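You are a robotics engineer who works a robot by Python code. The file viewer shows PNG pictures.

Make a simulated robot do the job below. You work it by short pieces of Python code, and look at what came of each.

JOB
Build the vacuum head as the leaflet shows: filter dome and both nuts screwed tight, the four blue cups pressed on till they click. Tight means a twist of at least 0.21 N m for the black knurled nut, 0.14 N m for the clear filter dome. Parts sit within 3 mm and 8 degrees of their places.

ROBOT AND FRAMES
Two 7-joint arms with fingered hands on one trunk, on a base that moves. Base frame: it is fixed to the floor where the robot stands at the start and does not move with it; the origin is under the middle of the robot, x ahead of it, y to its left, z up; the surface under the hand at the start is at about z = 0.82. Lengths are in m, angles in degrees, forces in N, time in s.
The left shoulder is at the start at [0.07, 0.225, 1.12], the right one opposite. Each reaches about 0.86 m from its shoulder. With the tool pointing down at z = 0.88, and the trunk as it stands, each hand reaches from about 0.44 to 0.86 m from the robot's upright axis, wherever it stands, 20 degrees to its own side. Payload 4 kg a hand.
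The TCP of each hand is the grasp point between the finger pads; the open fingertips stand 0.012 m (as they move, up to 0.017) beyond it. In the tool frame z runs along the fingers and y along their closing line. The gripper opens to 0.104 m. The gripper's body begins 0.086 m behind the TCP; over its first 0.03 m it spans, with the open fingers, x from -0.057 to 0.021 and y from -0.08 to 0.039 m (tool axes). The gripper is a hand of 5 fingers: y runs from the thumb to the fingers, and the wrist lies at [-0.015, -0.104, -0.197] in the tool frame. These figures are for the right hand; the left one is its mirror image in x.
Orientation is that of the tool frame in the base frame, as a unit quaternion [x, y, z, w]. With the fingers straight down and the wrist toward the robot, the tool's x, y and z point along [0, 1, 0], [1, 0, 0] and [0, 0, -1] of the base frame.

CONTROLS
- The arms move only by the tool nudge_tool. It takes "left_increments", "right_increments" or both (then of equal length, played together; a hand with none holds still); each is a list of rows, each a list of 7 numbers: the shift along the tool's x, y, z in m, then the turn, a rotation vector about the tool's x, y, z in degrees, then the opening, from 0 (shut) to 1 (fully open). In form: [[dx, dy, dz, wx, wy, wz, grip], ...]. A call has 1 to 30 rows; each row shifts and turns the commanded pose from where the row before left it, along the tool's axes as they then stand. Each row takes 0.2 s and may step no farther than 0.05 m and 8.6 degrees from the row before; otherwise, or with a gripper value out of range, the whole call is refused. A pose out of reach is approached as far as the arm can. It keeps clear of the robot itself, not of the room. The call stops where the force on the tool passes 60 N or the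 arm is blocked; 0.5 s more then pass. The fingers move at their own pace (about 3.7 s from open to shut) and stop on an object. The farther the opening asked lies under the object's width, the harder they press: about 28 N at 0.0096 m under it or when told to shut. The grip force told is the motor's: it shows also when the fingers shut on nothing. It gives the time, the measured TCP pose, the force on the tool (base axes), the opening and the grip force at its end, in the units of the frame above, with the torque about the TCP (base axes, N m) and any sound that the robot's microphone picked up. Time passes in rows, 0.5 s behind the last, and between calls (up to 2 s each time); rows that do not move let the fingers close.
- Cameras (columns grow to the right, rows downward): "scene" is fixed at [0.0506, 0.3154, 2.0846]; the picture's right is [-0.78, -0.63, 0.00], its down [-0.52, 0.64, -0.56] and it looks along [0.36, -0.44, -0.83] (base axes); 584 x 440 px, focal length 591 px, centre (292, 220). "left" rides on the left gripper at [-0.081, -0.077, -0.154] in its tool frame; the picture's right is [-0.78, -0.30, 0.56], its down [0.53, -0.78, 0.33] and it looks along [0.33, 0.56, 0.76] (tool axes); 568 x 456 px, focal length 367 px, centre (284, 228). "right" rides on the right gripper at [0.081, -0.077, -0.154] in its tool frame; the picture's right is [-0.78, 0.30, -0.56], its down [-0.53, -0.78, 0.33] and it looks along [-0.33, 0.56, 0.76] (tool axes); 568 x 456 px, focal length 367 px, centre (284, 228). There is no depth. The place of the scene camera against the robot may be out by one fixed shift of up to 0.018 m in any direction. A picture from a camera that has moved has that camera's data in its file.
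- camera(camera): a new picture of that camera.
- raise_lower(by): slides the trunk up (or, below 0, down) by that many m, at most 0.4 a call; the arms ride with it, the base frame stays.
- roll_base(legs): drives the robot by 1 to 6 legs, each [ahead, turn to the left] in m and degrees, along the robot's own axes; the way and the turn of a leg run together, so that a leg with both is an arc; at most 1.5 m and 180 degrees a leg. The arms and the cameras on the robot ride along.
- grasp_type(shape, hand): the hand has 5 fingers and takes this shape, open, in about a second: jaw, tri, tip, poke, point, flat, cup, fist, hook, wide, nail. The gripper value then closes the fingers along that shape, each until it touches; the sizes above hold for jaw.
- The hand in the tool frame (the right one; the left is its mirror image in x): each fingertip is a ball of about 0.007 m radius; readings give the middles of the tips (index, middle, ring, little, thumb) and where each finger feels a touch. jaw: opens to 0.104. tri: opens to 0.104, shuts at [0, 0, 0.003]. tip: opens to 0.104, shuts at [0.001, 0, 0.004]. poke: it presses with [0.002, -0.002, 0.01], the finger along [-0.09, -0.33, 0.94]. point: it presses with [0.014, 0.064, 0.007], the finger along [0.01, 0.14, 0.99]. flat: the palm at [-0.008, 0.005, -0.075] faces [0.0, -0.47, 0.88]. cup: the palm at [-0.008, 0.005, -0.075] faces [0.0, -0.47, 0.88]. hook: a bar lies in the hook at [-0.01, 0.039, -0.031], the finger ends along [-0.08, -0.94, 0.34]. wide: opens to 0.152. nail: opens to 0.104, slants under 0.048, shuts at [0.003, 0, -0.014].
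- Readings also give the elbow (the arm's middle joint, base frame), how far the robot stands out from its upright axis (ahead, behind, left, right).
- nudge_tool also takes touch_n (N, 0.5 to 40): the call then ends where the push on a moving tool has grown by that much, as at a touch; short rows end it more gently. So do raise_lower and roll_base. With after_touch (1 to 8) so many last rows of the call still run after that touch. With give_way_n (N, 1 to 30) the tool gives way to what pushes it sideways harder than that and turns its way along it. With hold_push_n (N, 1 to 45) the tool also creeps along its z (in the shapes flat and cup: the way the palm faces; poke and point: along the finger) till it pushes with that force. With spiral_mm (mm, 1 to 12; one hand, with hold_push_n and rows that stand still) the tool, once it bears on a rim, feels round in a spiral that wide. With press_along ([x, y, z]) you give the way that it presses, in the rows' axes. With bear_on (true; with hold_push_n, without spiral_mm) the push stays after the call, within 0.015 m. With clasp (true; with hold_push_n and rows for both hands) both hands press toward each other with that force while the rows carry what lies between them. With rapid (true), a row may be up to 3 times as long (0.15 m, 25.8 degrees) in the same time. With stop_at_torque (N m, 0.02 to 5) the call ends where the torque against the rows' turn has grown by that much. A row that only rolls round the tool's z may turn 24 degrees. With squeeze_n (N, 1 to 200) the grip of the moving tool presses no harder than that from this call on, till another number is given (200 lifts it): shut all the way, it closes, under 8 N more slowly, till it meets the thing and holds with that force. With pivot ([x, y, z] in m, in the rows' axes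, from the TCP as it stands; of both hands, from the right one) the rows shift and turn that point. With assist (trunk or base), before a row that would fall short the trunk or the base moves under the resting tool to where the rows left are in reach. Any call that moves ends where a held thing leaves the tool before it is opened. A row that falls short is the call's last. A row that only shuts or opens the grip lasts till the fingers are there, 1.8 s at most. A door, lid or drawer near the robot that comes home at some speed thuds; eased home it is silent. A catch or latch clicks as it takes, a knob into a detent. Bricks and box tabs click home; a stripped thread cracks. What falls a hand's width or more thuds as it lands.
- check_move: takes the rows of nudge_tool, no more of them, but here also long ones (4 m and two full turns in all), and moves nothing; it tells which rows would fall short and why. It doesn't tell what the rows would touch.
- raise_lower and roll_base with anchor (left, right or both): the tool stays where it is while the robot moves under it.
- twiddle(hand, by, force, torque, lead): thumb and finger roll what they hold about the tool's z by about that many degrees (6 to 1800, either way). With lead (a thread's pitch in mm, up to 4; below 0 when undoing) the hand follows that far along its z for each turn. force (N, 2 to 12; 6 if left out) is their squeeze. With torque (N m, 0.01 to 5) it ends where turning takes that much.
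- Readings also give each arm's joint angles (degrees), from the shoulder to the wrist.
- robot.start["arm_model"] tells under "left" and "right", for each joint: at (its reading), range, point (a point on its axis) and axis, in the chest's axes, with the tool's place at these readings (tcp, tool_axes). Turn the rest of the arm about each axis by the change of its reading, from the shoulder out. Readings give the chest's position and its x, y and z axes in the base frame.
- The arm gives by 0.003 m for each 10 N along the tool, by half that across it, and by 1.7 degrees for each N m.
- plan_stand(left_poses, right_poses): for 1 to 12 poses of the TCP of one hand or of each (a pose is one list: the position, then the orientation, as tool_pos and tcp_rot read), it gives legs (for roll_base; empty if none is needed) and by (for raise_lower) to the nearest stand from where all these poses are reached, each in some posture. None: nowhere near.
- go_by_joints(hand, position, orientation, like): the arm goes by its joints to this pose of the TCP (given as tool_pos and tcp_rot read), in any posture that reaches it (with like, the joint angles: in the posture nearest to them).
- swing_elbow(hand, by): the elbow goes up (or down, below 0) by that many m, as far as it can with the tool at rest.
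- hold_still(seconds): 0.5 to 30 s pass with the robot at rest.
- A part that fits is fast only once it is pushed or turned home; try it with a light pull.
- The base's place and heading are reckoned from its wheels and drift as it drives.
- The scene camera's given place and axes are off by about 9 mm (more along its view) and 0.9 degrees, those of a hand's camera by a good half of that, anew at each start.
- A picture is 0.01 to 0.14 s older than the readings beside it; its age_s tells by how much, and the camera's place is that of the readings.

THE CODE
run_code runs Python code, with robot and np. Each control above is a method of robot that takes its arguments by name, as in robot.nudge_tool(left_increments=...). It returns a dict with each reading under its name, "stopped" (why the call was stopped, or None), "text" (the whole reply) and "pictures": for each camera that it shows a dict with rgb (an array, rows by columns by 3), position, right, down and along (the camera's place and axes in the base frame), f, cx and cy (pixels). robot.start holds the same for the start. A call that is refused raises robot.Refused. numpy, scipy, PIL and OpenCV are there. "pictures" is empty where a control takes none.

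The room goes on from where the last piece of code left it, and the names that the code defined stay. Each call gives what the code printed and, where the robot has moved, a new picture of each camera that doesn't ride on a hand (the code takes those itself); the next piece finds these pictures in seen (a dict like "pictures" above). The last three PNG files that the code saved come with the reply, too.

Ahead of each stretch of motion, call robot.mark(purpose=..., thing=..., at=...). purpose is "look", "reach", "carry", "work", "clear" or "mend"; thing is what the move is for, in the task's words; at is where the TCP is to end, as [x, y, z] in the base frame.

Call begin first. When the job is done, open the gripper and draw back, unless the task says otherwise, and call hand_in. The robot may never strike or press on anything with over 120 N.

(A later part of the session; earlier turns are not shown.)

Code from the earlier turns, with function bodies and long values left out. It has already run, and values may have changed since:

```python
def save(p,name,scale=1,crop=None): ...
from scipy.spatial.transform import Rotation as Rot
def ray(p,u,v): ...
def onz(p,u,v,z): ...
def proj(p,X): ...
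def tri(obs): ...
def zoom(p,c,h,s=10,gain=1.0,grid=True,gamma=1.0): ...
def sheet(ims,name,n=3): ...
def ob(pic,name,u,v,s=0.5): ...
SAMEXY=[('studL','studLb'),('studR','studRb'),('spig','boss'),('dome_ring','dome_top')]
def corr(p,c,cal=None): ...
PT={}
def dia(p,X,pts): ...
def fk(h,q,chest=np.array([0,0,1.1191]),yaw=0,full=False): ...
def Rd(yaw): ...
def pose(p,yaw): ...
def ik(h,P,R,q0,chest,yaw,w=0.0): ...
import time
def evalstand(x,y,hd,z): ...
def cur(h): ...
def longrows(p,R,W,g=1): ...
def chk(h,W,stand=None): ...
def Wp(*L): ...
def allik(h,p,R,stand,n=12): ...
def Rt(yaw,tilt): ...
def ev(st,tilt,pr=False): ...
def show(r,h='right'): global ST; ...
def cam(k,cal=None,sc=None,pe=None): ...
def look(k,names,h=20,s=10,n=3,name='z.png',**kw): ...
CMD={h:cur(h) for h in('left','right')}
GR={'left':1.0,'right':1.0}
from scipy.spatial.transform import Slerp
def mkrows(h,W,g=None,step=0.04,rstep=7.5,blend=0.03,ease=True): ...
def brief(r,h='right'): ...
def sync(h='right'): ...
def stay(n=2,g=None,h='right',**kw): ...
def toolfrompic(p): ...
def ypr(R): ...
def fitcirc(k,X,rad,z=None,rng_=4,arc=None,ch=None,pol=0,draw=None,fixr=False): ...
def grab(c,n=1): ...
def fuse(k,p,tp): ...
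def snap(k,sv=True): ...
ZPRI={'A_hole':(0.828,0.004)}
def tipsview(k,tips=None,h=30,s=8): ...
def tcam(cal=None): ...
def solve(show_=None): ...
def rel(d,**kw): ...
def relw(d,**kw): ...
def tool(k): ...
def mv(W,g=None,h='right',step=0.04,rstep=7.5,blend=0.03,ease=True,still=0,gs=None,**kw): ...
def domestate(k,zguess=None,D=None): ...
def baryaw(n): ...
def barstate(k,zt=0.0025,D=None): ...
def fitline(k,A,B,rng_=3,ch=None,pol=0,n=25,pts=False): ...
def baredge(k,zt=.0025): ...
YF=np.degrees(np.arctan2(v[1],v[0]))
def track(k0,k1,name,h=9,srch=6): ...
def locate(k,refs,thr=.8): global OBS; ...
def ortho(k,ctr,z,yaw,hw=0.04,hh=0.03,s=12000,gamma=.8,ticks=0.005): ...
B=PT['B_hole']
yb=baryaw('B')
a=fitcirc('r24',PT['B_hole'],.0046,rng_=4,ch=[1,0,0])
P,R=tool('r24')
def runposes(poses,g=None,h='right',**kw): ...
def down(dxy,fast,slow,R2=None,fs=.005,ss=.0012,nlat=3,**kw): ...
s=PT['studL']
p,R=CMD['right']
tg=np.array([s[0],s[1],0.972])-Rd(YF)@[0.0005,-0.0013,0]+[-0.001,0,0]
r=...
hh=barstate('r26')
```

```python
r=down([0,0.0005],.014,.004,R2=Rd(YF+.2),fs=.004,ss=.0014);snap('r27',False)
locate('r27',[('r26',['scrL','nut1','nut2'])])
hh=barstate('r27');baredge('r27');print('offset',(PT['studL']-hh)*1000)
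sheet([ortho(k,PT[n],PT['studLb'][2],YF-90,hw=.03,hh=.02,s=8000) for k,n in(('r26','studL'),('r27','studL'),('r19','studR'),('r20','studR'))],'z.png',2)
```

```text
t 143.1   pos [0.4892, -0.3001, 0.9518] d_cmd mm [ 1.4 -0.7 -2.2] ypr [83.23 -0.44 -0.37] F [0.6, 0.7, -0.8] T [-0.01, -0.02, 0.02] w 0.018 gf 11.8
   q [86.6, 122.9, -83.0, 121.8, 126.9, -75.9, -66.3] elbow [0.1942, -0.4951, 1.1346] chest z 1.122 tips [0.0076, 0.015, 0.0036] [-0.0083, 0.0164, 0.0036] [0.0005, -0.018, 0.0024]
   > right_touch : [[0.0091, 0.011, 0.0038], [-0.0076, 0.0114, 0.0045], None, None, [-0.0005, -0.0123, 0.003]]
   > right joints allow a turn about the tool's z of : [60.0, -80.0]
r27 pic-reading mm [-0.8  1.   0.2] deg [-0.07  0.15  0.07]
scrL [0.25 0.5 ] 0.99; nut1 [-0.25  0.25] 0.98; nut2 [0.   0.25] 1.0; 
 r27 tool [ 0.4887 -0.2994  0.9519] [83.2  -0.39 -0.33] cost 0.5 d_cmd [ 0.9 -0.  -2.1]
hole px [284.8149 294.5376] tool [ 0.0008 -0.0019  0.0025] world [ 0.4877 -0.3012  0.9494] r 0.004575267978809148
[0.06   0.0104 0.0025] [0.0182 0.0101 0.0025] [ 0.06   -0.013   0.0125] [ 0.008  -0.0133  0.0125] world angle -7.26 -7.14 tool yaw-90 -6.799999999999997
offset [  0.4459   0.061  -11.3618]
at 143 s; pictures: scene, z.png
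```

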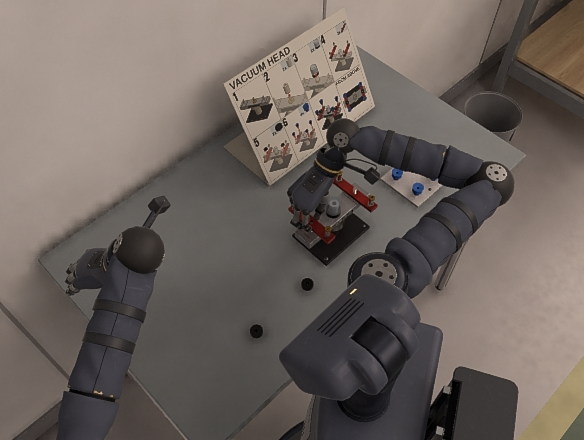

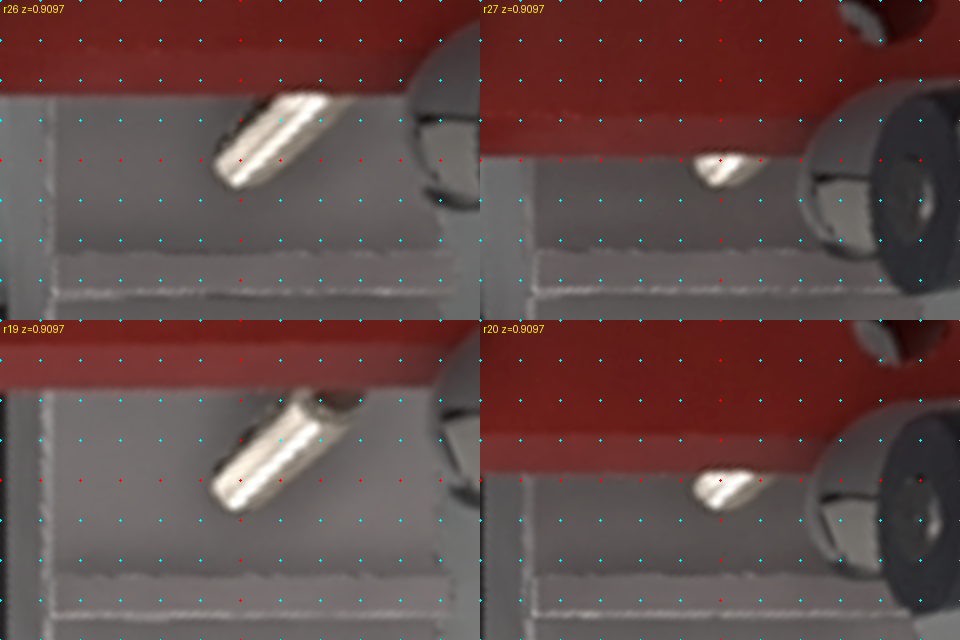

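```python
r=down([0.0006,0.0003],.006,.025,R2=Rd(YF+.5),fs=.001,ss=.0015,nlat=1,touch_n=3);snap('r28',False)
locate('r28',[('r26',['scrL','nut1','nut2'])]);baredge('r28')
sheet([ortho('r28',PT['studL'],PT['studLb'][2]+.004,YF-90,hw=.07,hh=.025,s=8000)],'z.png',1)
```

```text
t 148.1 STOP stopped in row 23 (right hand): the force on the tool changed by as much as was asked; the commanded pose now lies on the row's line, as far along as the tool got pos [0.4889, -0.2998, 0.9254] d_cmd mm [ 0.5 -0.7  0. ] ypr [83.69 -0.22 -0.24] F [-1.3, 0.1, -1.2] T [0.03, 0.01, -0.01] w 0.0182 gf 11.5
   q [85.9, 122.8, -87.6, 122.0, 125.3, -72.3, -69.3] elbow [0.1942, -0.4951, 1.1346] chest z 1.122 tips [0.0088, 0.0154, 0.0035] [-0.0082, 0.0145, 0.0034] [0.0005, -0.018, 0.0024]
   > right_touch : [[0.0084, 0.0116, 0.0041], [-0.0077, 0.0112, 0.0031], None, None, [0.001, -0.0122, 0.0025]]
   > right joints allow a turn about the tool's z of : [60.0, -90.0]
   > stopped in row 23 (right hand) : the force on the tool changed by as much as was asked; the commanded pose now lies on the row's line, as far along as the tool got
r28 pic-reading mm [-1.   0.3 -0.9] deg [ 0.11 -0.15  0.05]
scrL [-1.    0.75] 0.98; nut1 [-1.  1.] 0.97; nut2 [-0.75  1.  ] 1.0; 
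 r28 tool [ 0.4886 -0.2992  0.9256] [83.69 -0.27 -0.2 ] cost 1.1 d_cmd [ 0.2 -0.1  0.2]
[0.06   0.0109 0.0025] [0.0181 0.0102 0.0025] [ 0.06   -0.0125  0.0125] [ 0.0081 -0.0136  0.0125] world angle -7.29 -7.51 tool yaw-90 -6.310000000000002
at 148 s; pictures: scene, z.png
```

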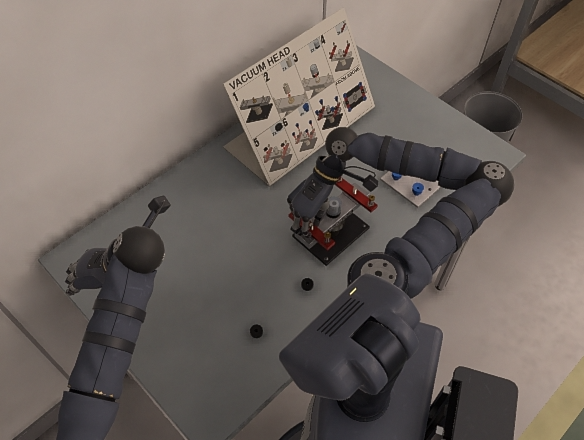

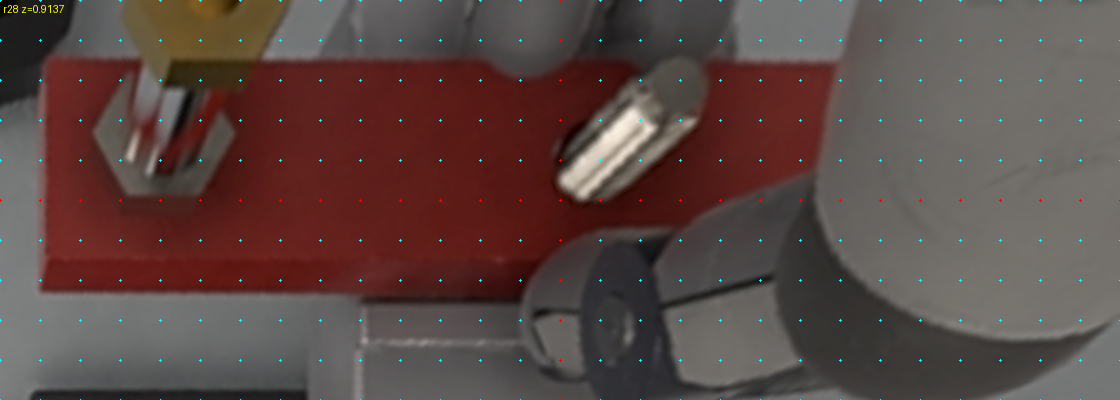

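```python
robot.mark(purpose='clear',thing='red bar',at=[0.488,-0.30,0.99])
r=stay(1,g=0.33);snap('r29',False)
locate('r29',[('r26',['scrL','nut1','nut2'])])
sheet([ortho(k,PT['studL'],PT['studLb'][2]+.01,YF-90,hw=.07,hh=.025,s=8000) for k in('r28','r29')],'z.png',1)
n1,n2,sL,sR=PT['nut1'],PT['nut2'],PT['studL'],PT['studR']
for yw in(140,155,170):
    print(yw,chk('right',Wp([*sL[:2],.995,84],[*n1[:2],.99,yw],[*n1[:2],.834,yw],[*n1[:2],.99,yw],[*sL[:2],.99,110],[*sL[:2],.93,110],[*sL[:2],.93,50])).split('\n')[0])
for yw in(90,110,130,150):
    print('n2',yw,chk('right',Wp([*sL[:2],.995,70],[*n2[:2],.95,yw],[*n2[:2],.834,yw],[*n2[:2],.99,yw],[*sR[:2],.99,110],[*sR[:2],.93,110],[*sR[:2],.93,50])).split('\n')[0])
for yw in(-30,0,30,60):
    print('cup',yw,chk('right',Wp([*sL[:2],1.0,70],[*sR[:2],1.0,70],[.365,-.67,.95,yw],[.365,-.67,.86,yw],[.44,-.61,1.0,yw],[.436,-.295,1.0,60],[.436,-.295,.96,60])).split('\n')[0])
```

```text
t 149.6   pos [0.4891, -0.3001, 0.9252] d_cmd mm [ 0.7 -1.  -0.2] ypr [83.58 -0.34 -0.13] F [-0.8, 0.8, -0.3] T [0.02, 0.0, -0.02] w 0.0332 gf 0.1
   q [85.8, 122.8, -87.7, 121.9, 125.3, -72.2, -69.4] elbow [0.1942, -0.4951, 1.1346] chest z 1.122 tips [0.0076, 0.0242, 0.0044] [-0.0091, 0.0255, 0.0038] [-0.0008, -0.0242, 0.0027]
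   > right_mean force : [-0.11, 0.01, -0.2]
   > right joints allow a turn about the tool's z of : [60.0, -90.0]
r29 pic-reading mm [-0.6  0.4 -0.8] deg [ 0.25 -0.08 -0.06]
scrL [-0.5  0.5] 0.99; nut1 [-0.25  1.  ] 0.96; nut2 [0.25 1.  ] 1.0; 
 r29 tool [ 0.4887 -0.2995  0.9252] [83.67 -0.36 -0.17] cost 1.4 d_cmd [ 0.3 -0.4 -0.2]
140 every row is in reach
155 every row is in reach
170 every row is in reach
n2 90 right hand would fall short: row 2, 3, 4 (row 2: joint 4 at its end (1 is at the shoulder); short by 0.066 m and 5.0 degrees; another posture of the arm reaches the last pose; with assist the robot looks for a place from which the rows are in reach)
n2 110 every row is in reach
n2 130 every row is in reach
n2 150 every row is in reach
cup -30 every row is in reach
cup 0 every row is in reach
cup 30 every row is in reach
cup 60 every row is in reach
at 150 s; pictures: scene, z.png
```

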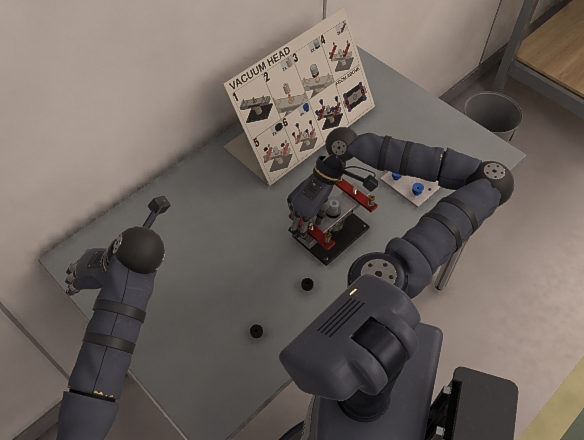

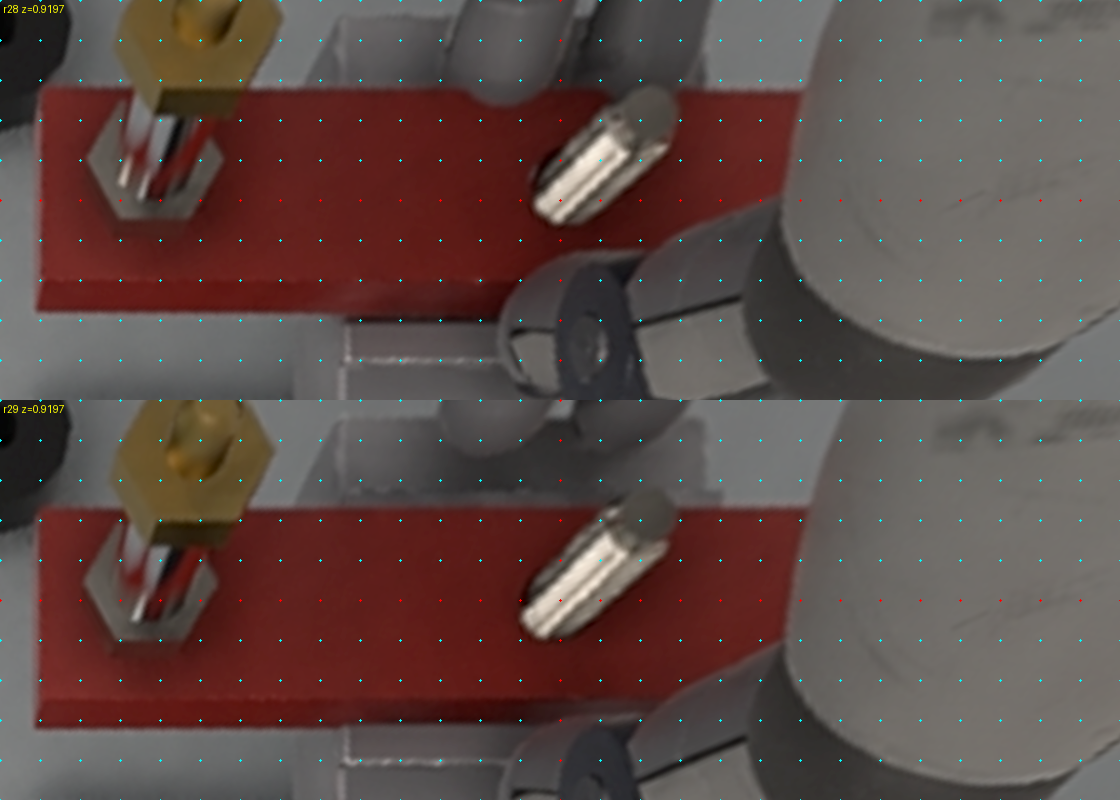

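```python
p,R=CMD['right'];YN=160
robot.mark(purpose='reach',thing='black knurled nut',at=[n1[0],n1[1],0.834])
tg=np.array([n1[0],n1[1],0.905])-Rd(YN)@[0.0003,-0.0018,0]
r=mv([(p+[0,0,0.07],85),(tg+[0,0,0.085],YN),(tg,YN)],g=0.6,blend=0.015,step=0.03,still=1,gs=[.33,.33,.33,.36])
r=robot.grasp_type(shape='tip',hand='right');brief(r);GR['right']=1.0;snap('r30')
D=[];a=fitcirc('r30',PT['nut1'],.0046,rng_=4,draw=D);P,R=tool('r30');print(a,'in tool',R.T@(a[1]-P));print(P-CMD['right'][0])
sheet(D+[ortho('r30',n1,n1[2],YN-90,hw=.025,hh=.025,s=8000,gamma=.5)],'z.png')
```

```text
t 153.8   pos [0.433, -0.2171, 0.9054] d_cmd mm [ 2.8 -0.4  0.4] ypr [160.21  -0.32  -0.06] F [0.0, -0.3, -0.1] T [0.03, 0.01, 0.0] w 0.0625 gf 0.1
   q [75.5, 96.8, -80.6, 130.6, 123.4, -94.8, -104.8] elbow [0.3444, -0.4827, 1.1314] chest z 1.122 tips [0.0092, 0.0384, 0.0044] [-0.0089, 0.038, 0.0038] [0.0002, -0.0394, 0.0032]
   > right joints allow a turn about the tool's z of : [80.0, -80.0]
t 154.7   pos [0.433, -0.2172, 0.9058] d_cmd mm [ 2.8 -0.5  0.8] ypr [160.21  -0.48  -0.08] F [0.3, -0.7, -0.9] T [0.0, 0.02, 0.04] w 0.097 gf 0.0
   q [75.5, 96.8, -80.6, 130.6, 123.4, -94.8, -104.8] elbow [0.3444, -0.4827, 1.1314] chest z 1.122 tips [0.0028, 0.0559, 0.004] [-0.0093, -0.004, -0.0417] [0.0003, -0.0595, 0.0013]
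r30 pic-reading mm [ 0.1 -0.7  0.1] deg [0.05 0.1  0.12]
(array([227.8681, 312.0763]), array([ 0.4327, -0.2175,  0.8363]), np.float64(0.004152929507247884), np.float64(0.15953445616832296)) in tool [0.0002 0.001  0.0695]
[ 0.0028 -0.0008  0.0009]
at 156 s; pictures: scene, r.png, z.png
```

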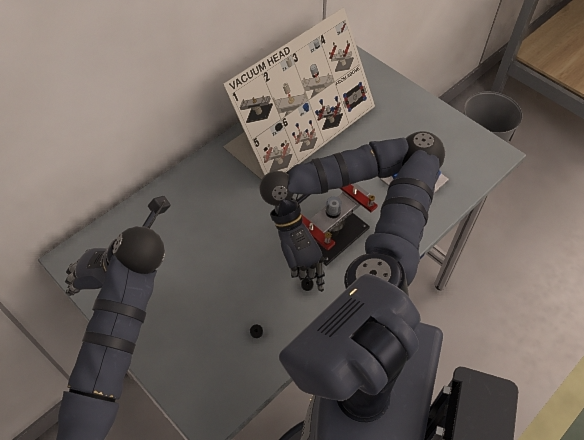

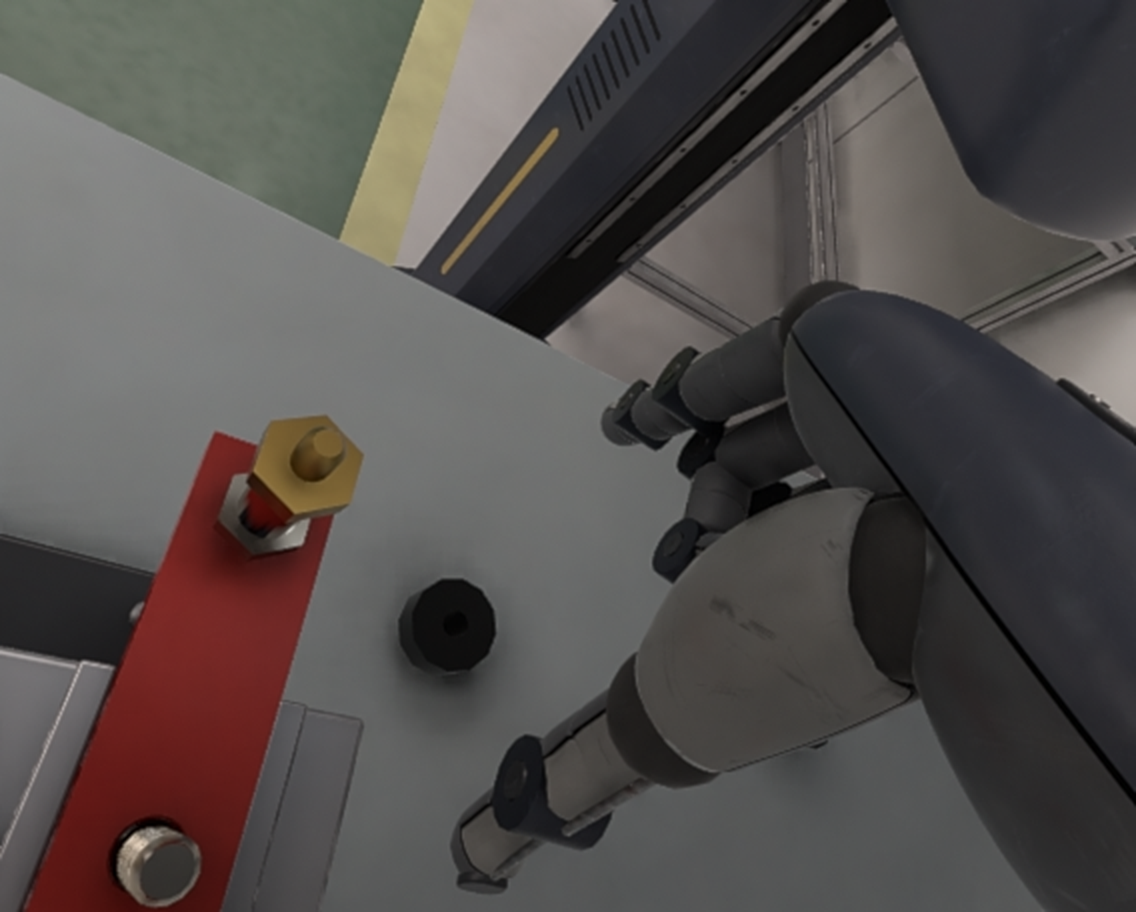

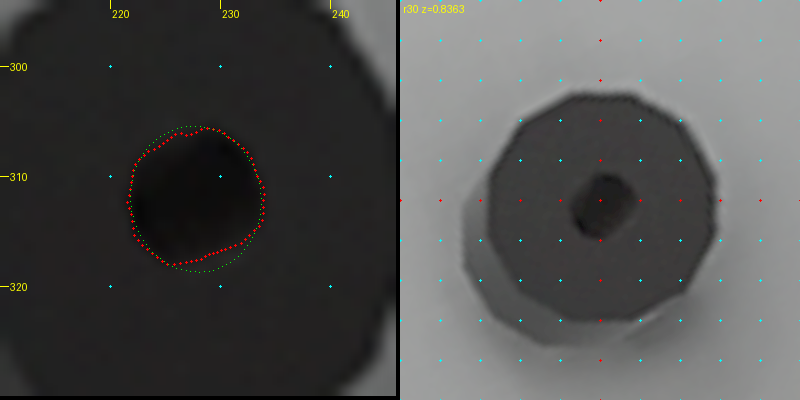

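```python
ex=np.array([np.cos(np.radians(YF-90)),np.sin(np.radians(YF-90)),0])
for n,s_,sg in(('Ln','studL',-1),('Lf','studL',1),('Rn','studR',-1),('Rf','studR',1)):
    PT['p'+n]=np.array([*(PT[s_]+sg*.052*ex)[:2],0.9595]);PT['h'+n]=np.array([*(PT[s_]+sg*.052*ex)[:2],0.950])
D=[];b=fitcirc('r30',onz(cam('r30'),83,435,.938),.003,rng_=3,draw=D);print(b)
c_=fitcirc('r30',PT['nut1'],.0145,rng_=3,draw=D,arc=(0,210),pol=1);print(c_)
sheet(D+look('r30',['cNL','pLn'],name=None,gamma=.7)+look('r30',['hLn'],h=40,s=5,name=None,gamma=.7),'z.png')
```

```text
(array([ 85.6128, 435.5732]), array([ 0.4893, -0.3007,  0.938 ]), np.float64(0.0034414607366733754), np.float64(0.0972930371028384))
(array([227.619 , 311.9653]), array([ 0.4326, -0.2177,  0.8363]), np.float64(0.014573305327674934), np.float64(0.12896095490014248))
cNL [181.1 358.1] origin 161 338
pLn [167.5 219.9] origin 147 200
hLn [157.2 231.3] origin 117 191
at 156 s; pictures: z.png
```

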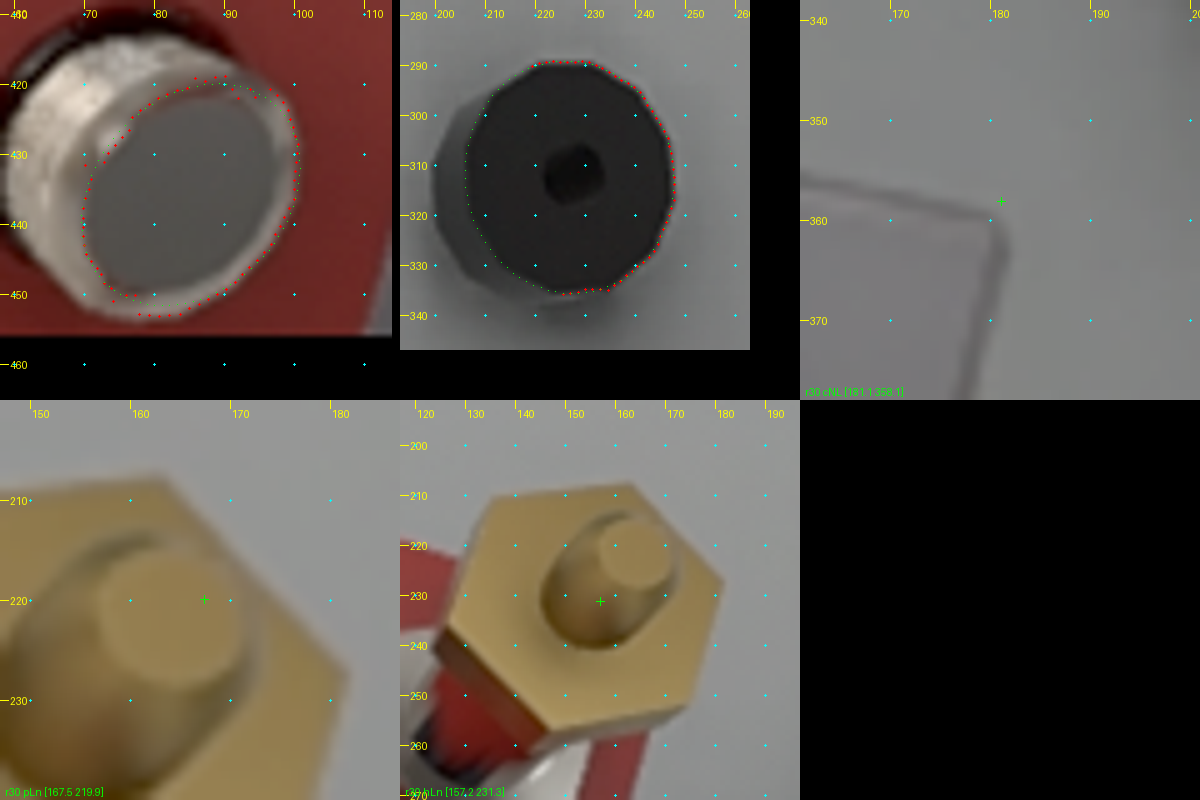

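```python
for o in [('studL',85.2,436),('nut1',227.7,312,.3),('cNL',182,359.3),('pLn',164,221.8),('hLn',155.1,231.4)]: ob('r30',*o)
SAMEXY+=[('pLn','hLn')];ZPRI['hLn']=(0.9498,0.0007)
t=time.time();solve(['studL','studR','studLb','nut1','nut2','pLn','hLn','A_hole','A_near']);print(time.time()-t)
n1=PT['nut1'];P,R=tool('r30');print(P-CMD['right'][0])
CMD['right']=(CMD['right'][0]+[0.0012,-0.0002,0],CMD['right'][1])
tg=np.array([n1[0],n1[1],0.835])-Rd(YN)@[0.0003,-0.0018,0]
r=mv([(tg,YN)],g=0.45,step=0.005,ease=False,touch_n=3);snap('r31')
D=[];a=fitcirc('r31',PT['nut1'],.0146,rng_=4,draw=D,arc=(0,210),pol=1,fixr=True);P,R=tool('r31');print(a,'in tool',R.T@(a[1]-P));print(P-CMD['right'][0]);sheet(D,'z.png')
```

```text
right [-3.4406  4.7631  5.8872] [0.1478 0.1173 0.002 ] [0.3667 0.387  0.5826] cost 31.846179992627942 145 {0: array([-0.0003,  0.0007, -0.009 ])}
studL [ 0.4888 -0.3009  0.9372] [0.3 0.3 0.7]
studR [ 0.4706 -0.4498  0.9373] [0.4 0.4 0.7]
studLb [ 0.4888 -0.3009  0.9091] [0.3 0.3 0.8]
nut1 [ 0.432  -0.2176  0.8359] [0.3 0.4 0.8]
nut2 [ 0.4479 -0.0516  0.8359] [0.4 0.6 0.8]
pLn [ 0.4363 -0.2956  0.958 ] [0.6 0.4 0.8]
hLn [ 0.4363 -0.2956  0.9498] [0.6 0.4 0.7]
A_hole [ 0.7309 -0.1425  0.8302] [0.5 0.3 0.9]
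A_near [ 0.6848 -0.1181  0.8603] [0.5 0.4 0.8]
2.1456620693206787
[ 0.0025 -0.001   0.0006]
t 161.8   pos [0.4288, -0.2177, 0.8347] d_cmd mm [-1.6 -1.  -0.3] ypr [160.21  -0.48  -0.08] F [-0.2, -0.6, 0.1] T [0.0, 0.03, -0.04] w 0.0471 gf 0.1
   q [67.5, 94.4, -87.6, 128.7, 114.3, -84.2, -110.1] elbow [0.356, -0.4769, 1.1241] chest z 1.122 tips [0.0015, 0.0305, 0.0034] [-0.0091, -0.004, -0.0475] [-0.0005, -0.0319, 0.0031]
   > right joints allow a turn about the tool's z of : [90.0, -80.0]
r31 pic-reading mm [ 1.6  0.2 -0. ] deg [-0.04  0.05  0.1 ]
(array([290.6683, 295.7227]), array([ 0.4321, -0.218 ,  0.8359]), 0.0146, np.float64(0.1156036213461626)) in tool [-0.0005 -0.0025 -0.0012]
[-0.0009 -0.0009 -0.0003]
at 162 s; pictures: scene, r.png, z.png
```

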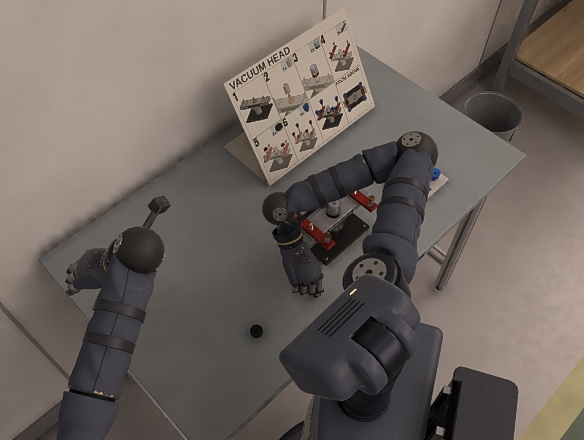

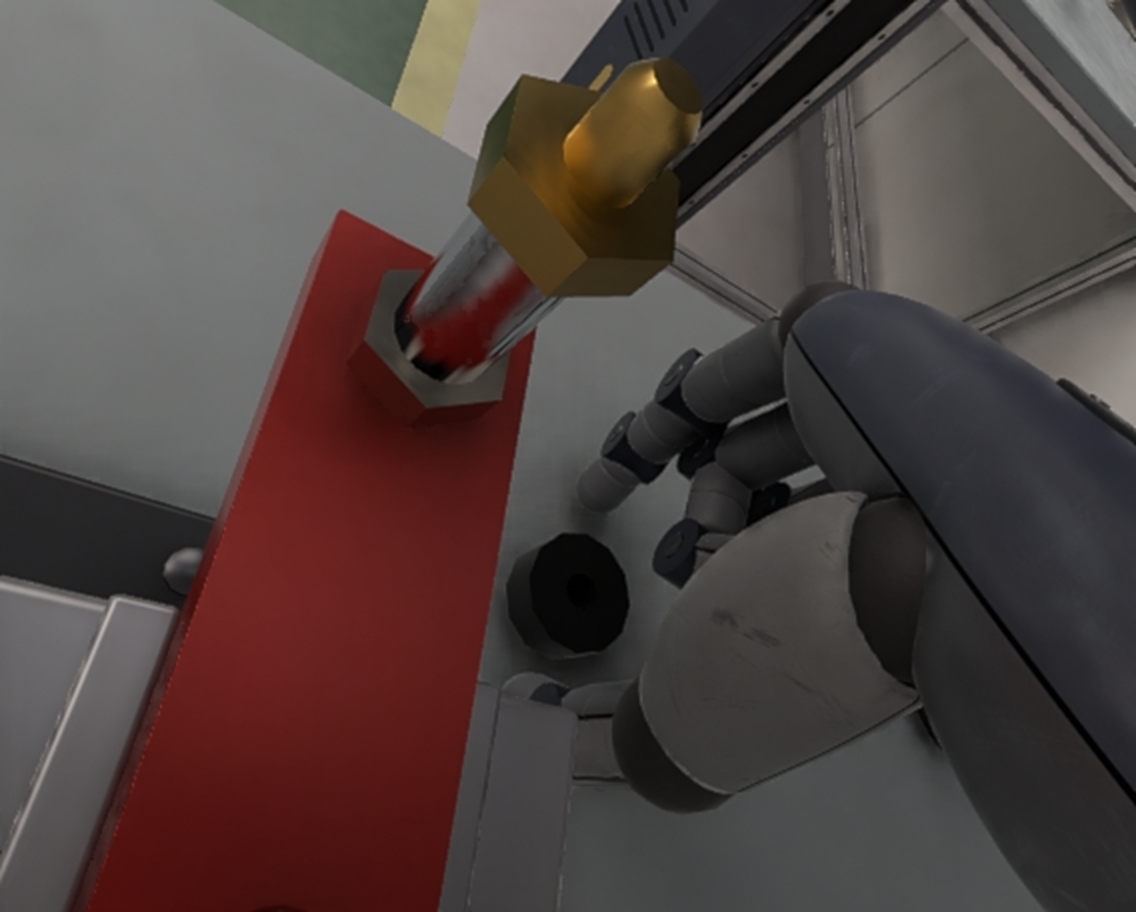

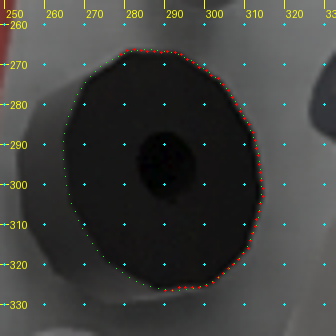

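```python
ob('r31','nut1',*a[0],.3)
r=rel([-0.0008,-0.0005,0.0007],g=0,still=4,squeeze_n=8);snap('r32',False)
def nutstate(k,zt,D=None):
    P,R=tool(k);y=ypr(R)[0]
    a=fitcirc(k,P+R@[0.0003,-0.0018,zt],.0146,rng_=4,draw=D,arc=(y-150,y+60),pol=1,fixr=True)
    b=fitcirc(k,a[1],.0044,rng_=2,draw=D,fixr=True)
    print('nut rim px',a[0],'tool',R.T@(a[1]-P),'hole',R.T@(b[1]-P),'world',a[1]);return a[1]
D=[];nutstate('r32',tool('r32')[0][2]-.8359,D);sheet(D+look('r32',['nut1'],h=50,s=6,gamma=.5,name=None),'z.png')
```

```text
t 163.3   pos [0.4291, -0.2165, 0.8338] d_cmd mm [-2.1 -0.4 -0.5] ypr [160.21  -0.48  -0.08] F [0.4, 0.4, 0.1] T [0.01, -0.01, -0.01] w 0.0227 gf 7.9
   q [67.5, 94.2, -87.5, 128.4, 114.3, -84.2, -110.1] elbow [0.3547, -0.4772, 1.1214] chest z 1.122 tips [0.0009, 0.0181, 0.0035] [-0.0089, -0.0038, -0.0489] [0.0003, -0.0196, 0.0033]
   > right_mean force : [0.1, 0.01, 0.33]
   > right_touch : [[-0.0002, 0.0123, 0.004], None, None, None, [0.0018, -0.0149, 0.0034]]
   > right joints allow a turn about the tool's z of : [90.0, -90.0]
r32 pic-reading mm [ 1.6 -1.6  0.9] deg [ 0.11  0.07 -0.02]
nut rim px [291.3948 290.9325] tool [ 0.0002 -0.0004 -0.0017] hole [ 0.0001 -0.0001 -0.0017] world [ 0.4302 -0.2176  0.8359]
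nut1 [291.3 294.7] origin 241 245
at 163 s; pictures: scene, z.png
```

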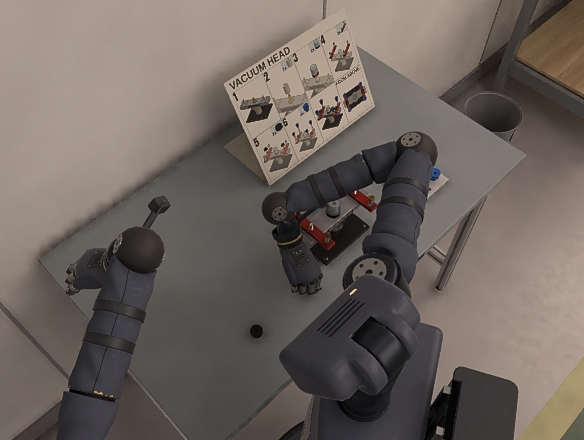

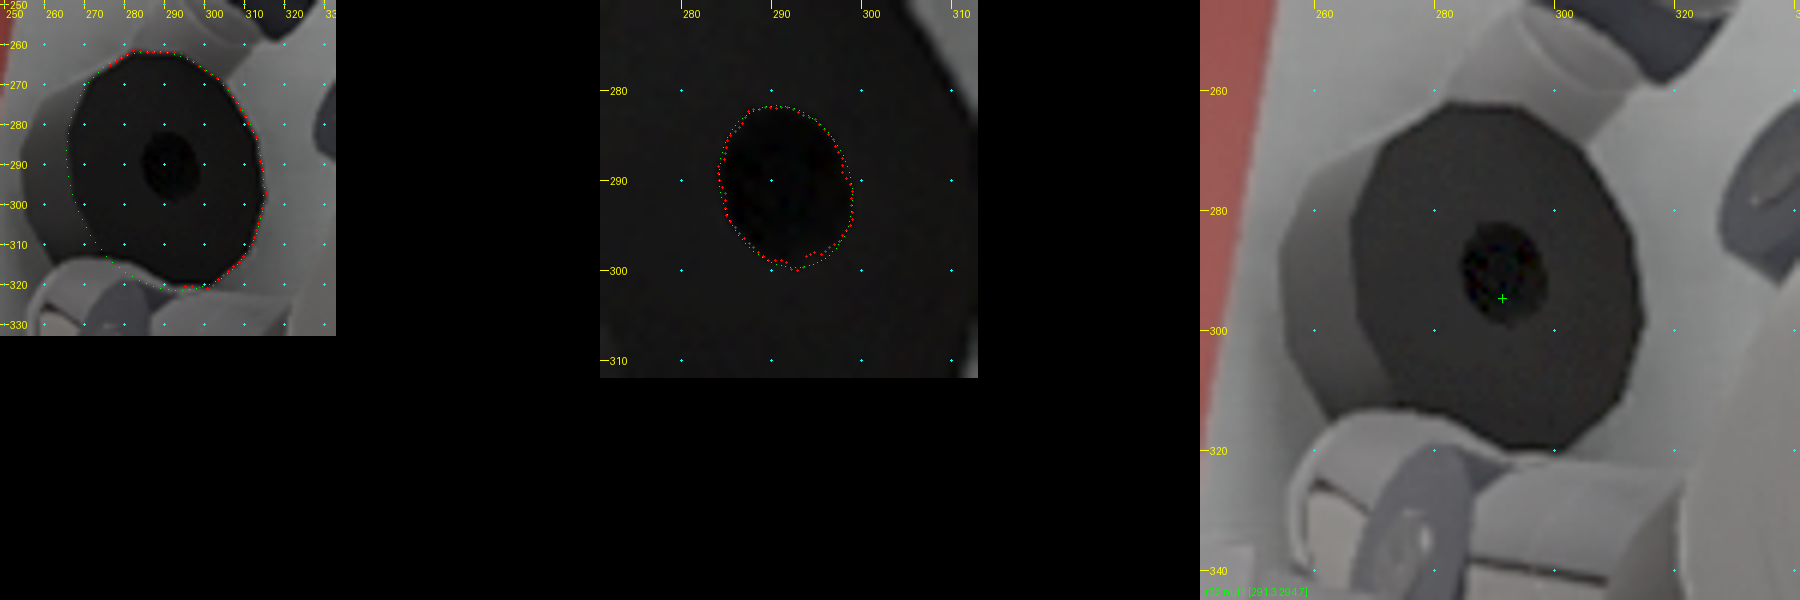

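```python
s=PT['studL'];p,R=CMD['right'];YS=105
robot.mark(purpose='carry',thing='black knurled nut',at=[s[0],s[1],0.945])
tg=np.array([s[0],s[1],0.974])-Rd(YS)@[0.0004,-0.0008,0]
r=mv([([p[0],p[1],0.992],YN),(tg+[0,0,0.016],YS),(tg,YS)],step=0.03,blend=0.015,still=1);snap('r33')
locate('r33',[('r26',['scrL','nut2'])])
D=[];hh=nutstate('r33',-0.0017,D);print('offset',(PT['studL']-hh)*1000)
sheet(D+look('r33',['studL','pLn','hLn','cNL'],h=25,s=8,gamma=.6,name=None),'z.png')
```

```text
t 166.9   pos [0.4875, -0.3015, 0.9737] d_cmd mm [-1.5 -1.5 -0.3] ypr [105.29  -0.24  -0.08] F [-1.1, 0.0, 0.7] T [0.0, -0.04, 0.0] w 0.0218 gf 8.0
   q [86.3, 115.3, -78.7, 116.2, 131.5, -90.5, -80.5] elbow [0.2344, -0.4949, 1.1324] chest z 1.1211 tips [-0.0004, 0.0181, 0.004] [-0.009, -0.0026, -0.059] [0.0003, -0.0196, 0.0033]
   > right_touch : [[-0.0022, 0.0127, 0.0046], None, None, None, [0.0005, -0.0141, 0.003]]
   > right joints allow a turn about the tool's z of : [90.0, -60.0]
r33 pic-reading mm [ 0.3  1.  -0.2] deg [ 0.07 -0.15 -0.02]
scrL [-0.25  0.5 ] 0.98; nut2 [0.   0.25] 1.0; 
 r33 tool [ 0.4875 -0.3007  0.9736] [105.3   -0.28  -0.08] cost 0.2 d_cmd [-1.5 -0.7 -0.4]
nut rim px [292.5874 290.9556] tool [-0.0004 -0.0001 -0.0017] hole [-0.0004  0.0001 -0.0017] world [ 0.4879 -0.3007  0.9753]
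offset [  0.9291  -0.2219 -38.1315]
studL [254.5 306. ] origin 230 281
pLn [210.1 220.3] origin 185 195
hLn [203.7 225.8] origin 179 201
cNL [237.6 256.2] origin 213 231
at 167 s; pictures: scene, r.png, z.png
```

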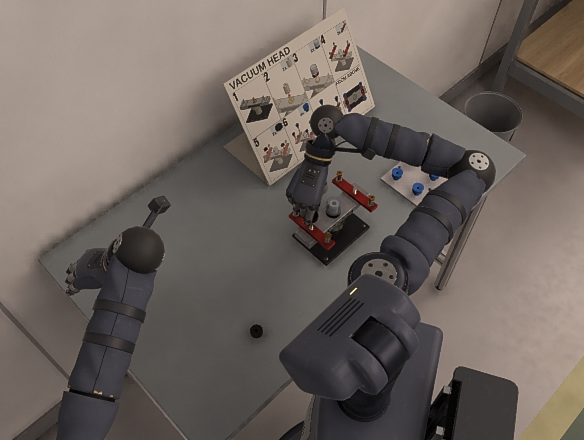

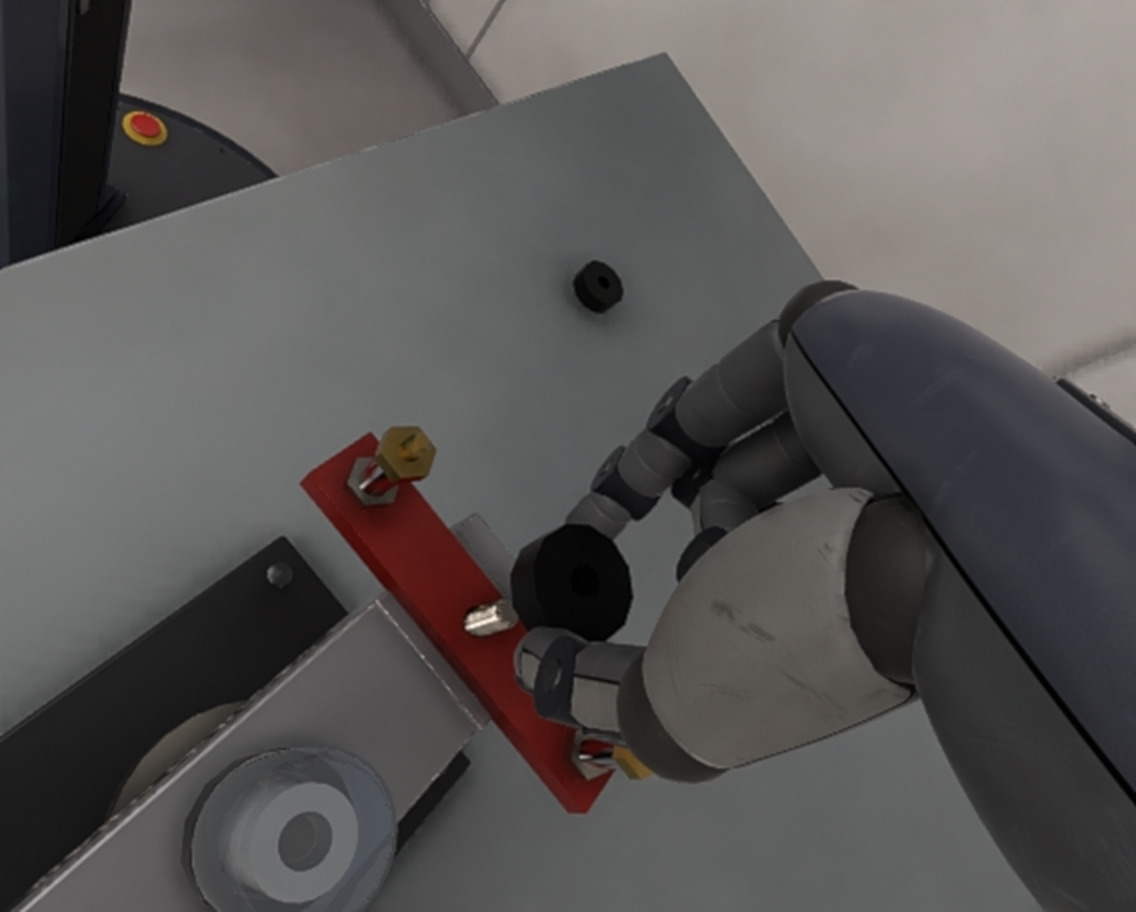

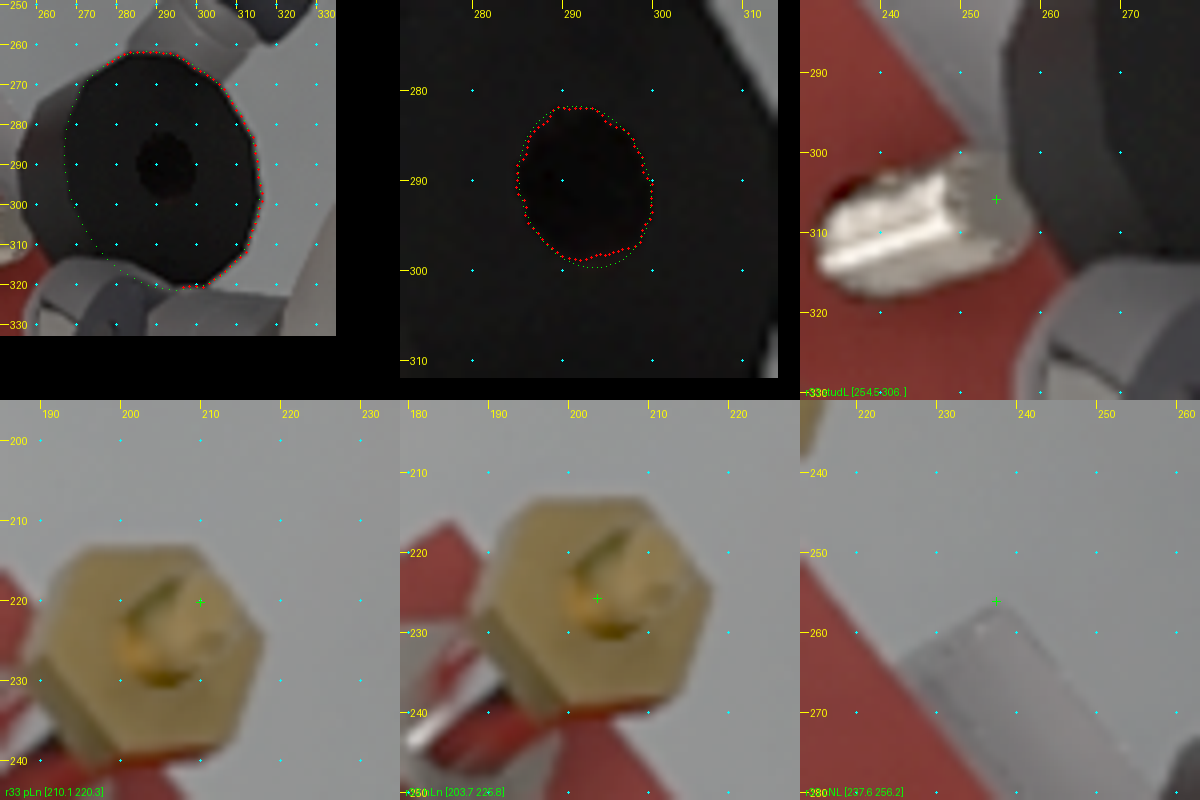

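```python
for o in [('studL',254.4,306,.7),('hLn',204.5,226),('cNL',237.8,256.3)]: ob('r33',*o)
r=down([0.0004,-0.0003],.016,.004,fs=.004,ss=.0014);snap('r34',False)
locate('r34',[('r33',['scrL','nut2','hLn','cNL'])])
D=[];hh=nutstate('r34',-0.0017,D);print('offset',(PT['studL']-hh)*1000)
P,R=tool('r34');b=fitcirc('r34',hh-[0,0,.015],.0146,rng_=3,draw=D,arc=(YS+60,YS+150),pol=1,fixr=True);print('bottom',b[1])
b=fitcirc('r31',PT['nut1']-[0,0,.015],.0146,rng_=3,draw=D,arc=(YN+60,YN+150),pol=1,fixr=True);print('bottom on table',b[1]-fitcirc('r31',PT['nut1'],.0146,rng_=4,arc=(0,210),pol=1,fixr=True)[1])
sheet(D,'z.png',4)
```

```text
t 168.7   pos [0.4875, -0.2996, 0.9535] d_cmd mm [-1.9  0.7 -0.5] ypr [105.4   -0.47  -0.05] F [-0.2, 0.4, -0.4] T [0.02, -0.01, 0.0] w 0.0218 gf 8.0
   q [85.4, 115.5, -81.7, 116.4, 130.2, -87.6, -82.9] elbow [0.2349, -0.4979, 1.1357] chest z 1.121 tips [-0.0004, 0.0181, 0.004] [-0.009, -0.0026, -0.059] [0.0003, -0.0196, 0.0033]
   > right_touch : [[-0.0001, 0.0135, 0.0038], None, None, None, [0.0002, -0.0138, 0.0029]]
   > right joints allow a turn about the tool's z of : [80.0, -60.0]
r34 pic-reading mm [ 2.3 -2.3  0.9] deg [ 0.05 -0.02 -0.04]
scrL [-0.25  0.75] 0.97; nut2 [-0.25  0.5 ] 1.0; hLn [ 0.5  -0.25] 0.72; cNL [-0.75  0.75] 0.96; 
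 r34 tool [ 0.4885 -0.3004  0.9543] [105.42  -0.46  -0.04] cost 0.7 d_cmd [-0.9 -0.1  0.3]
nut rim px [292.6379 291.0012] tool [-0.0004 -0.0001 -0.0017] hole [-0.0004  0.0001 -0.0017] world [ 0.489  -0.3003  0.956 ]
offset [ -0.1065  -0.5704 -18.7818]
bottom [ 0.4901 -0.298   0.941 ]
bottom on table [-0.0011  0.0022 -0.015 ]
at 169 s; pictures: scene, z.png
```

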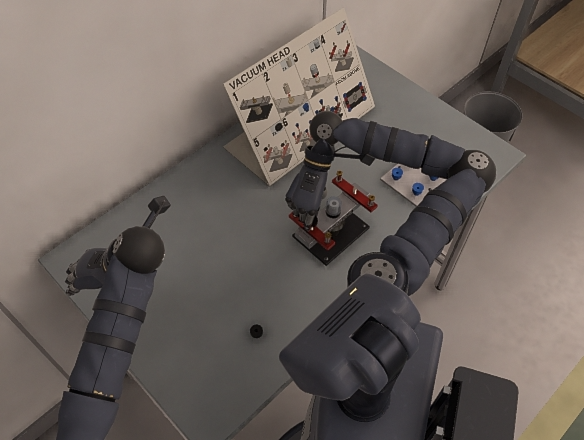

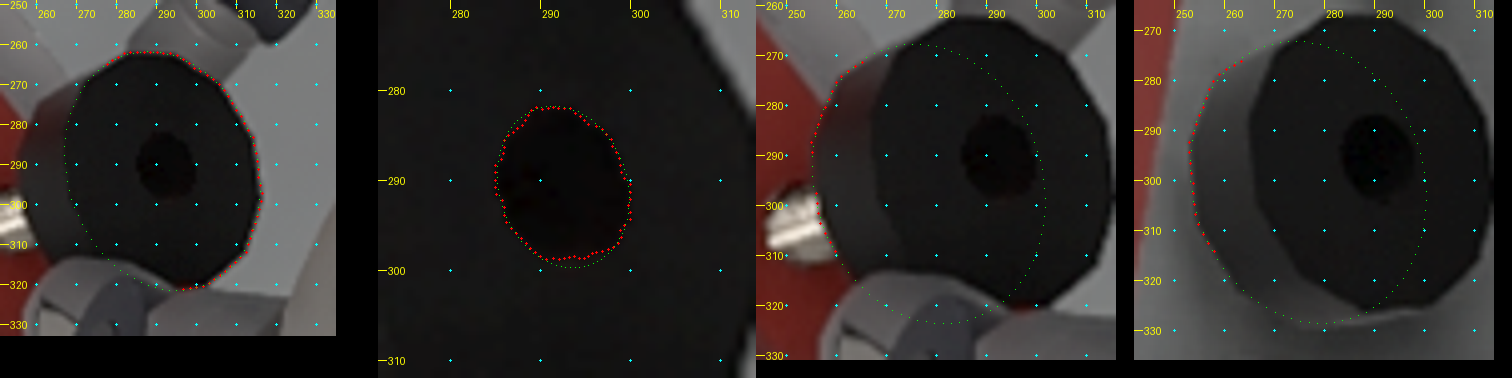

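```python
r=down([-0.0001,-0.0003],.002,.02,fs=.001,ss=.001,nlat=1,touch_n=3);snap('r35',False)
locate('r35',[('r33',['scrL','nut2','hLn','cNL'])])
D=[];hh=nutstate('r35',-0.0017,D);print('offset',(PT['studL']-hh)*1000)
sheet(D+look('r35',['studL'],h=50,s=6,gamma=.5,name=None),'z.png',3)
```

```text
t 172.6 STOP stopped in row 17 (right hand): the force on the tool changed by as much as was asked; the commanded pose now lies on the row's line, as far along as the tool got pos [0.4887, -0.3014, 0.9377] d_cmd mm [-0.6 -0.8 -0. ] ypr [105.4   -0.47  -0.05] F [-1.0, 1.2, -1.8] T [0.04, 0.03, 0.01] w 0.0219 gf 7.9
   q [84.6, 115.7, -84.4, 116.6, 129.1, -85.2, -84.9] elbow [0.2315, -0.4994, 1.1342] chest z 1.121 tips [-0.0004, 0.0181, 0.004] [-0.009, -0.0026, -0.059] [0.0003, -0.0196, 0.0033]
   > right_touch : [[-0.001, 0.0137, 0.004], None, None, None, [-0.0001, -0.0137, 0.0032]]
   > right joints allow a turn about the tool's z of : [80.0, -70.0]
   > stopped in row 17 (right hand) : the force on the tool changed by as much as was asked; the commanded pose now lies on the row's line, as far along as the tool got
r35 pic-reading mm [ 0.3  0.8 -0.3] deg [-0.    0.03 -0.03]
scrL [0.25 0.75] 0.97; nut2 [0.  0.5] 1.0; hLn [ 1.75 -0.25] 0.81; cNL [-0.25  1.25] 0.94; 
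 r35 tool [ 0.4884 -0.3009  0.9373] [105.43  -0.46   0.03] cost 7.8 d_cmd [-0.9 -0.3 -0.4]
nut rim px [292.4726 290.8534] tool [-0.0003 -0.     -0.0017] hole [-0.0003  0.0002 -0.0017] world [ 0.4887 -0.3009  0.939 ]
offset [ 0.0998 -0.0128 -1.796 ]
studL [290.5 291.8] origin 240 242
at 173 s; pictures: scene, z.png
```

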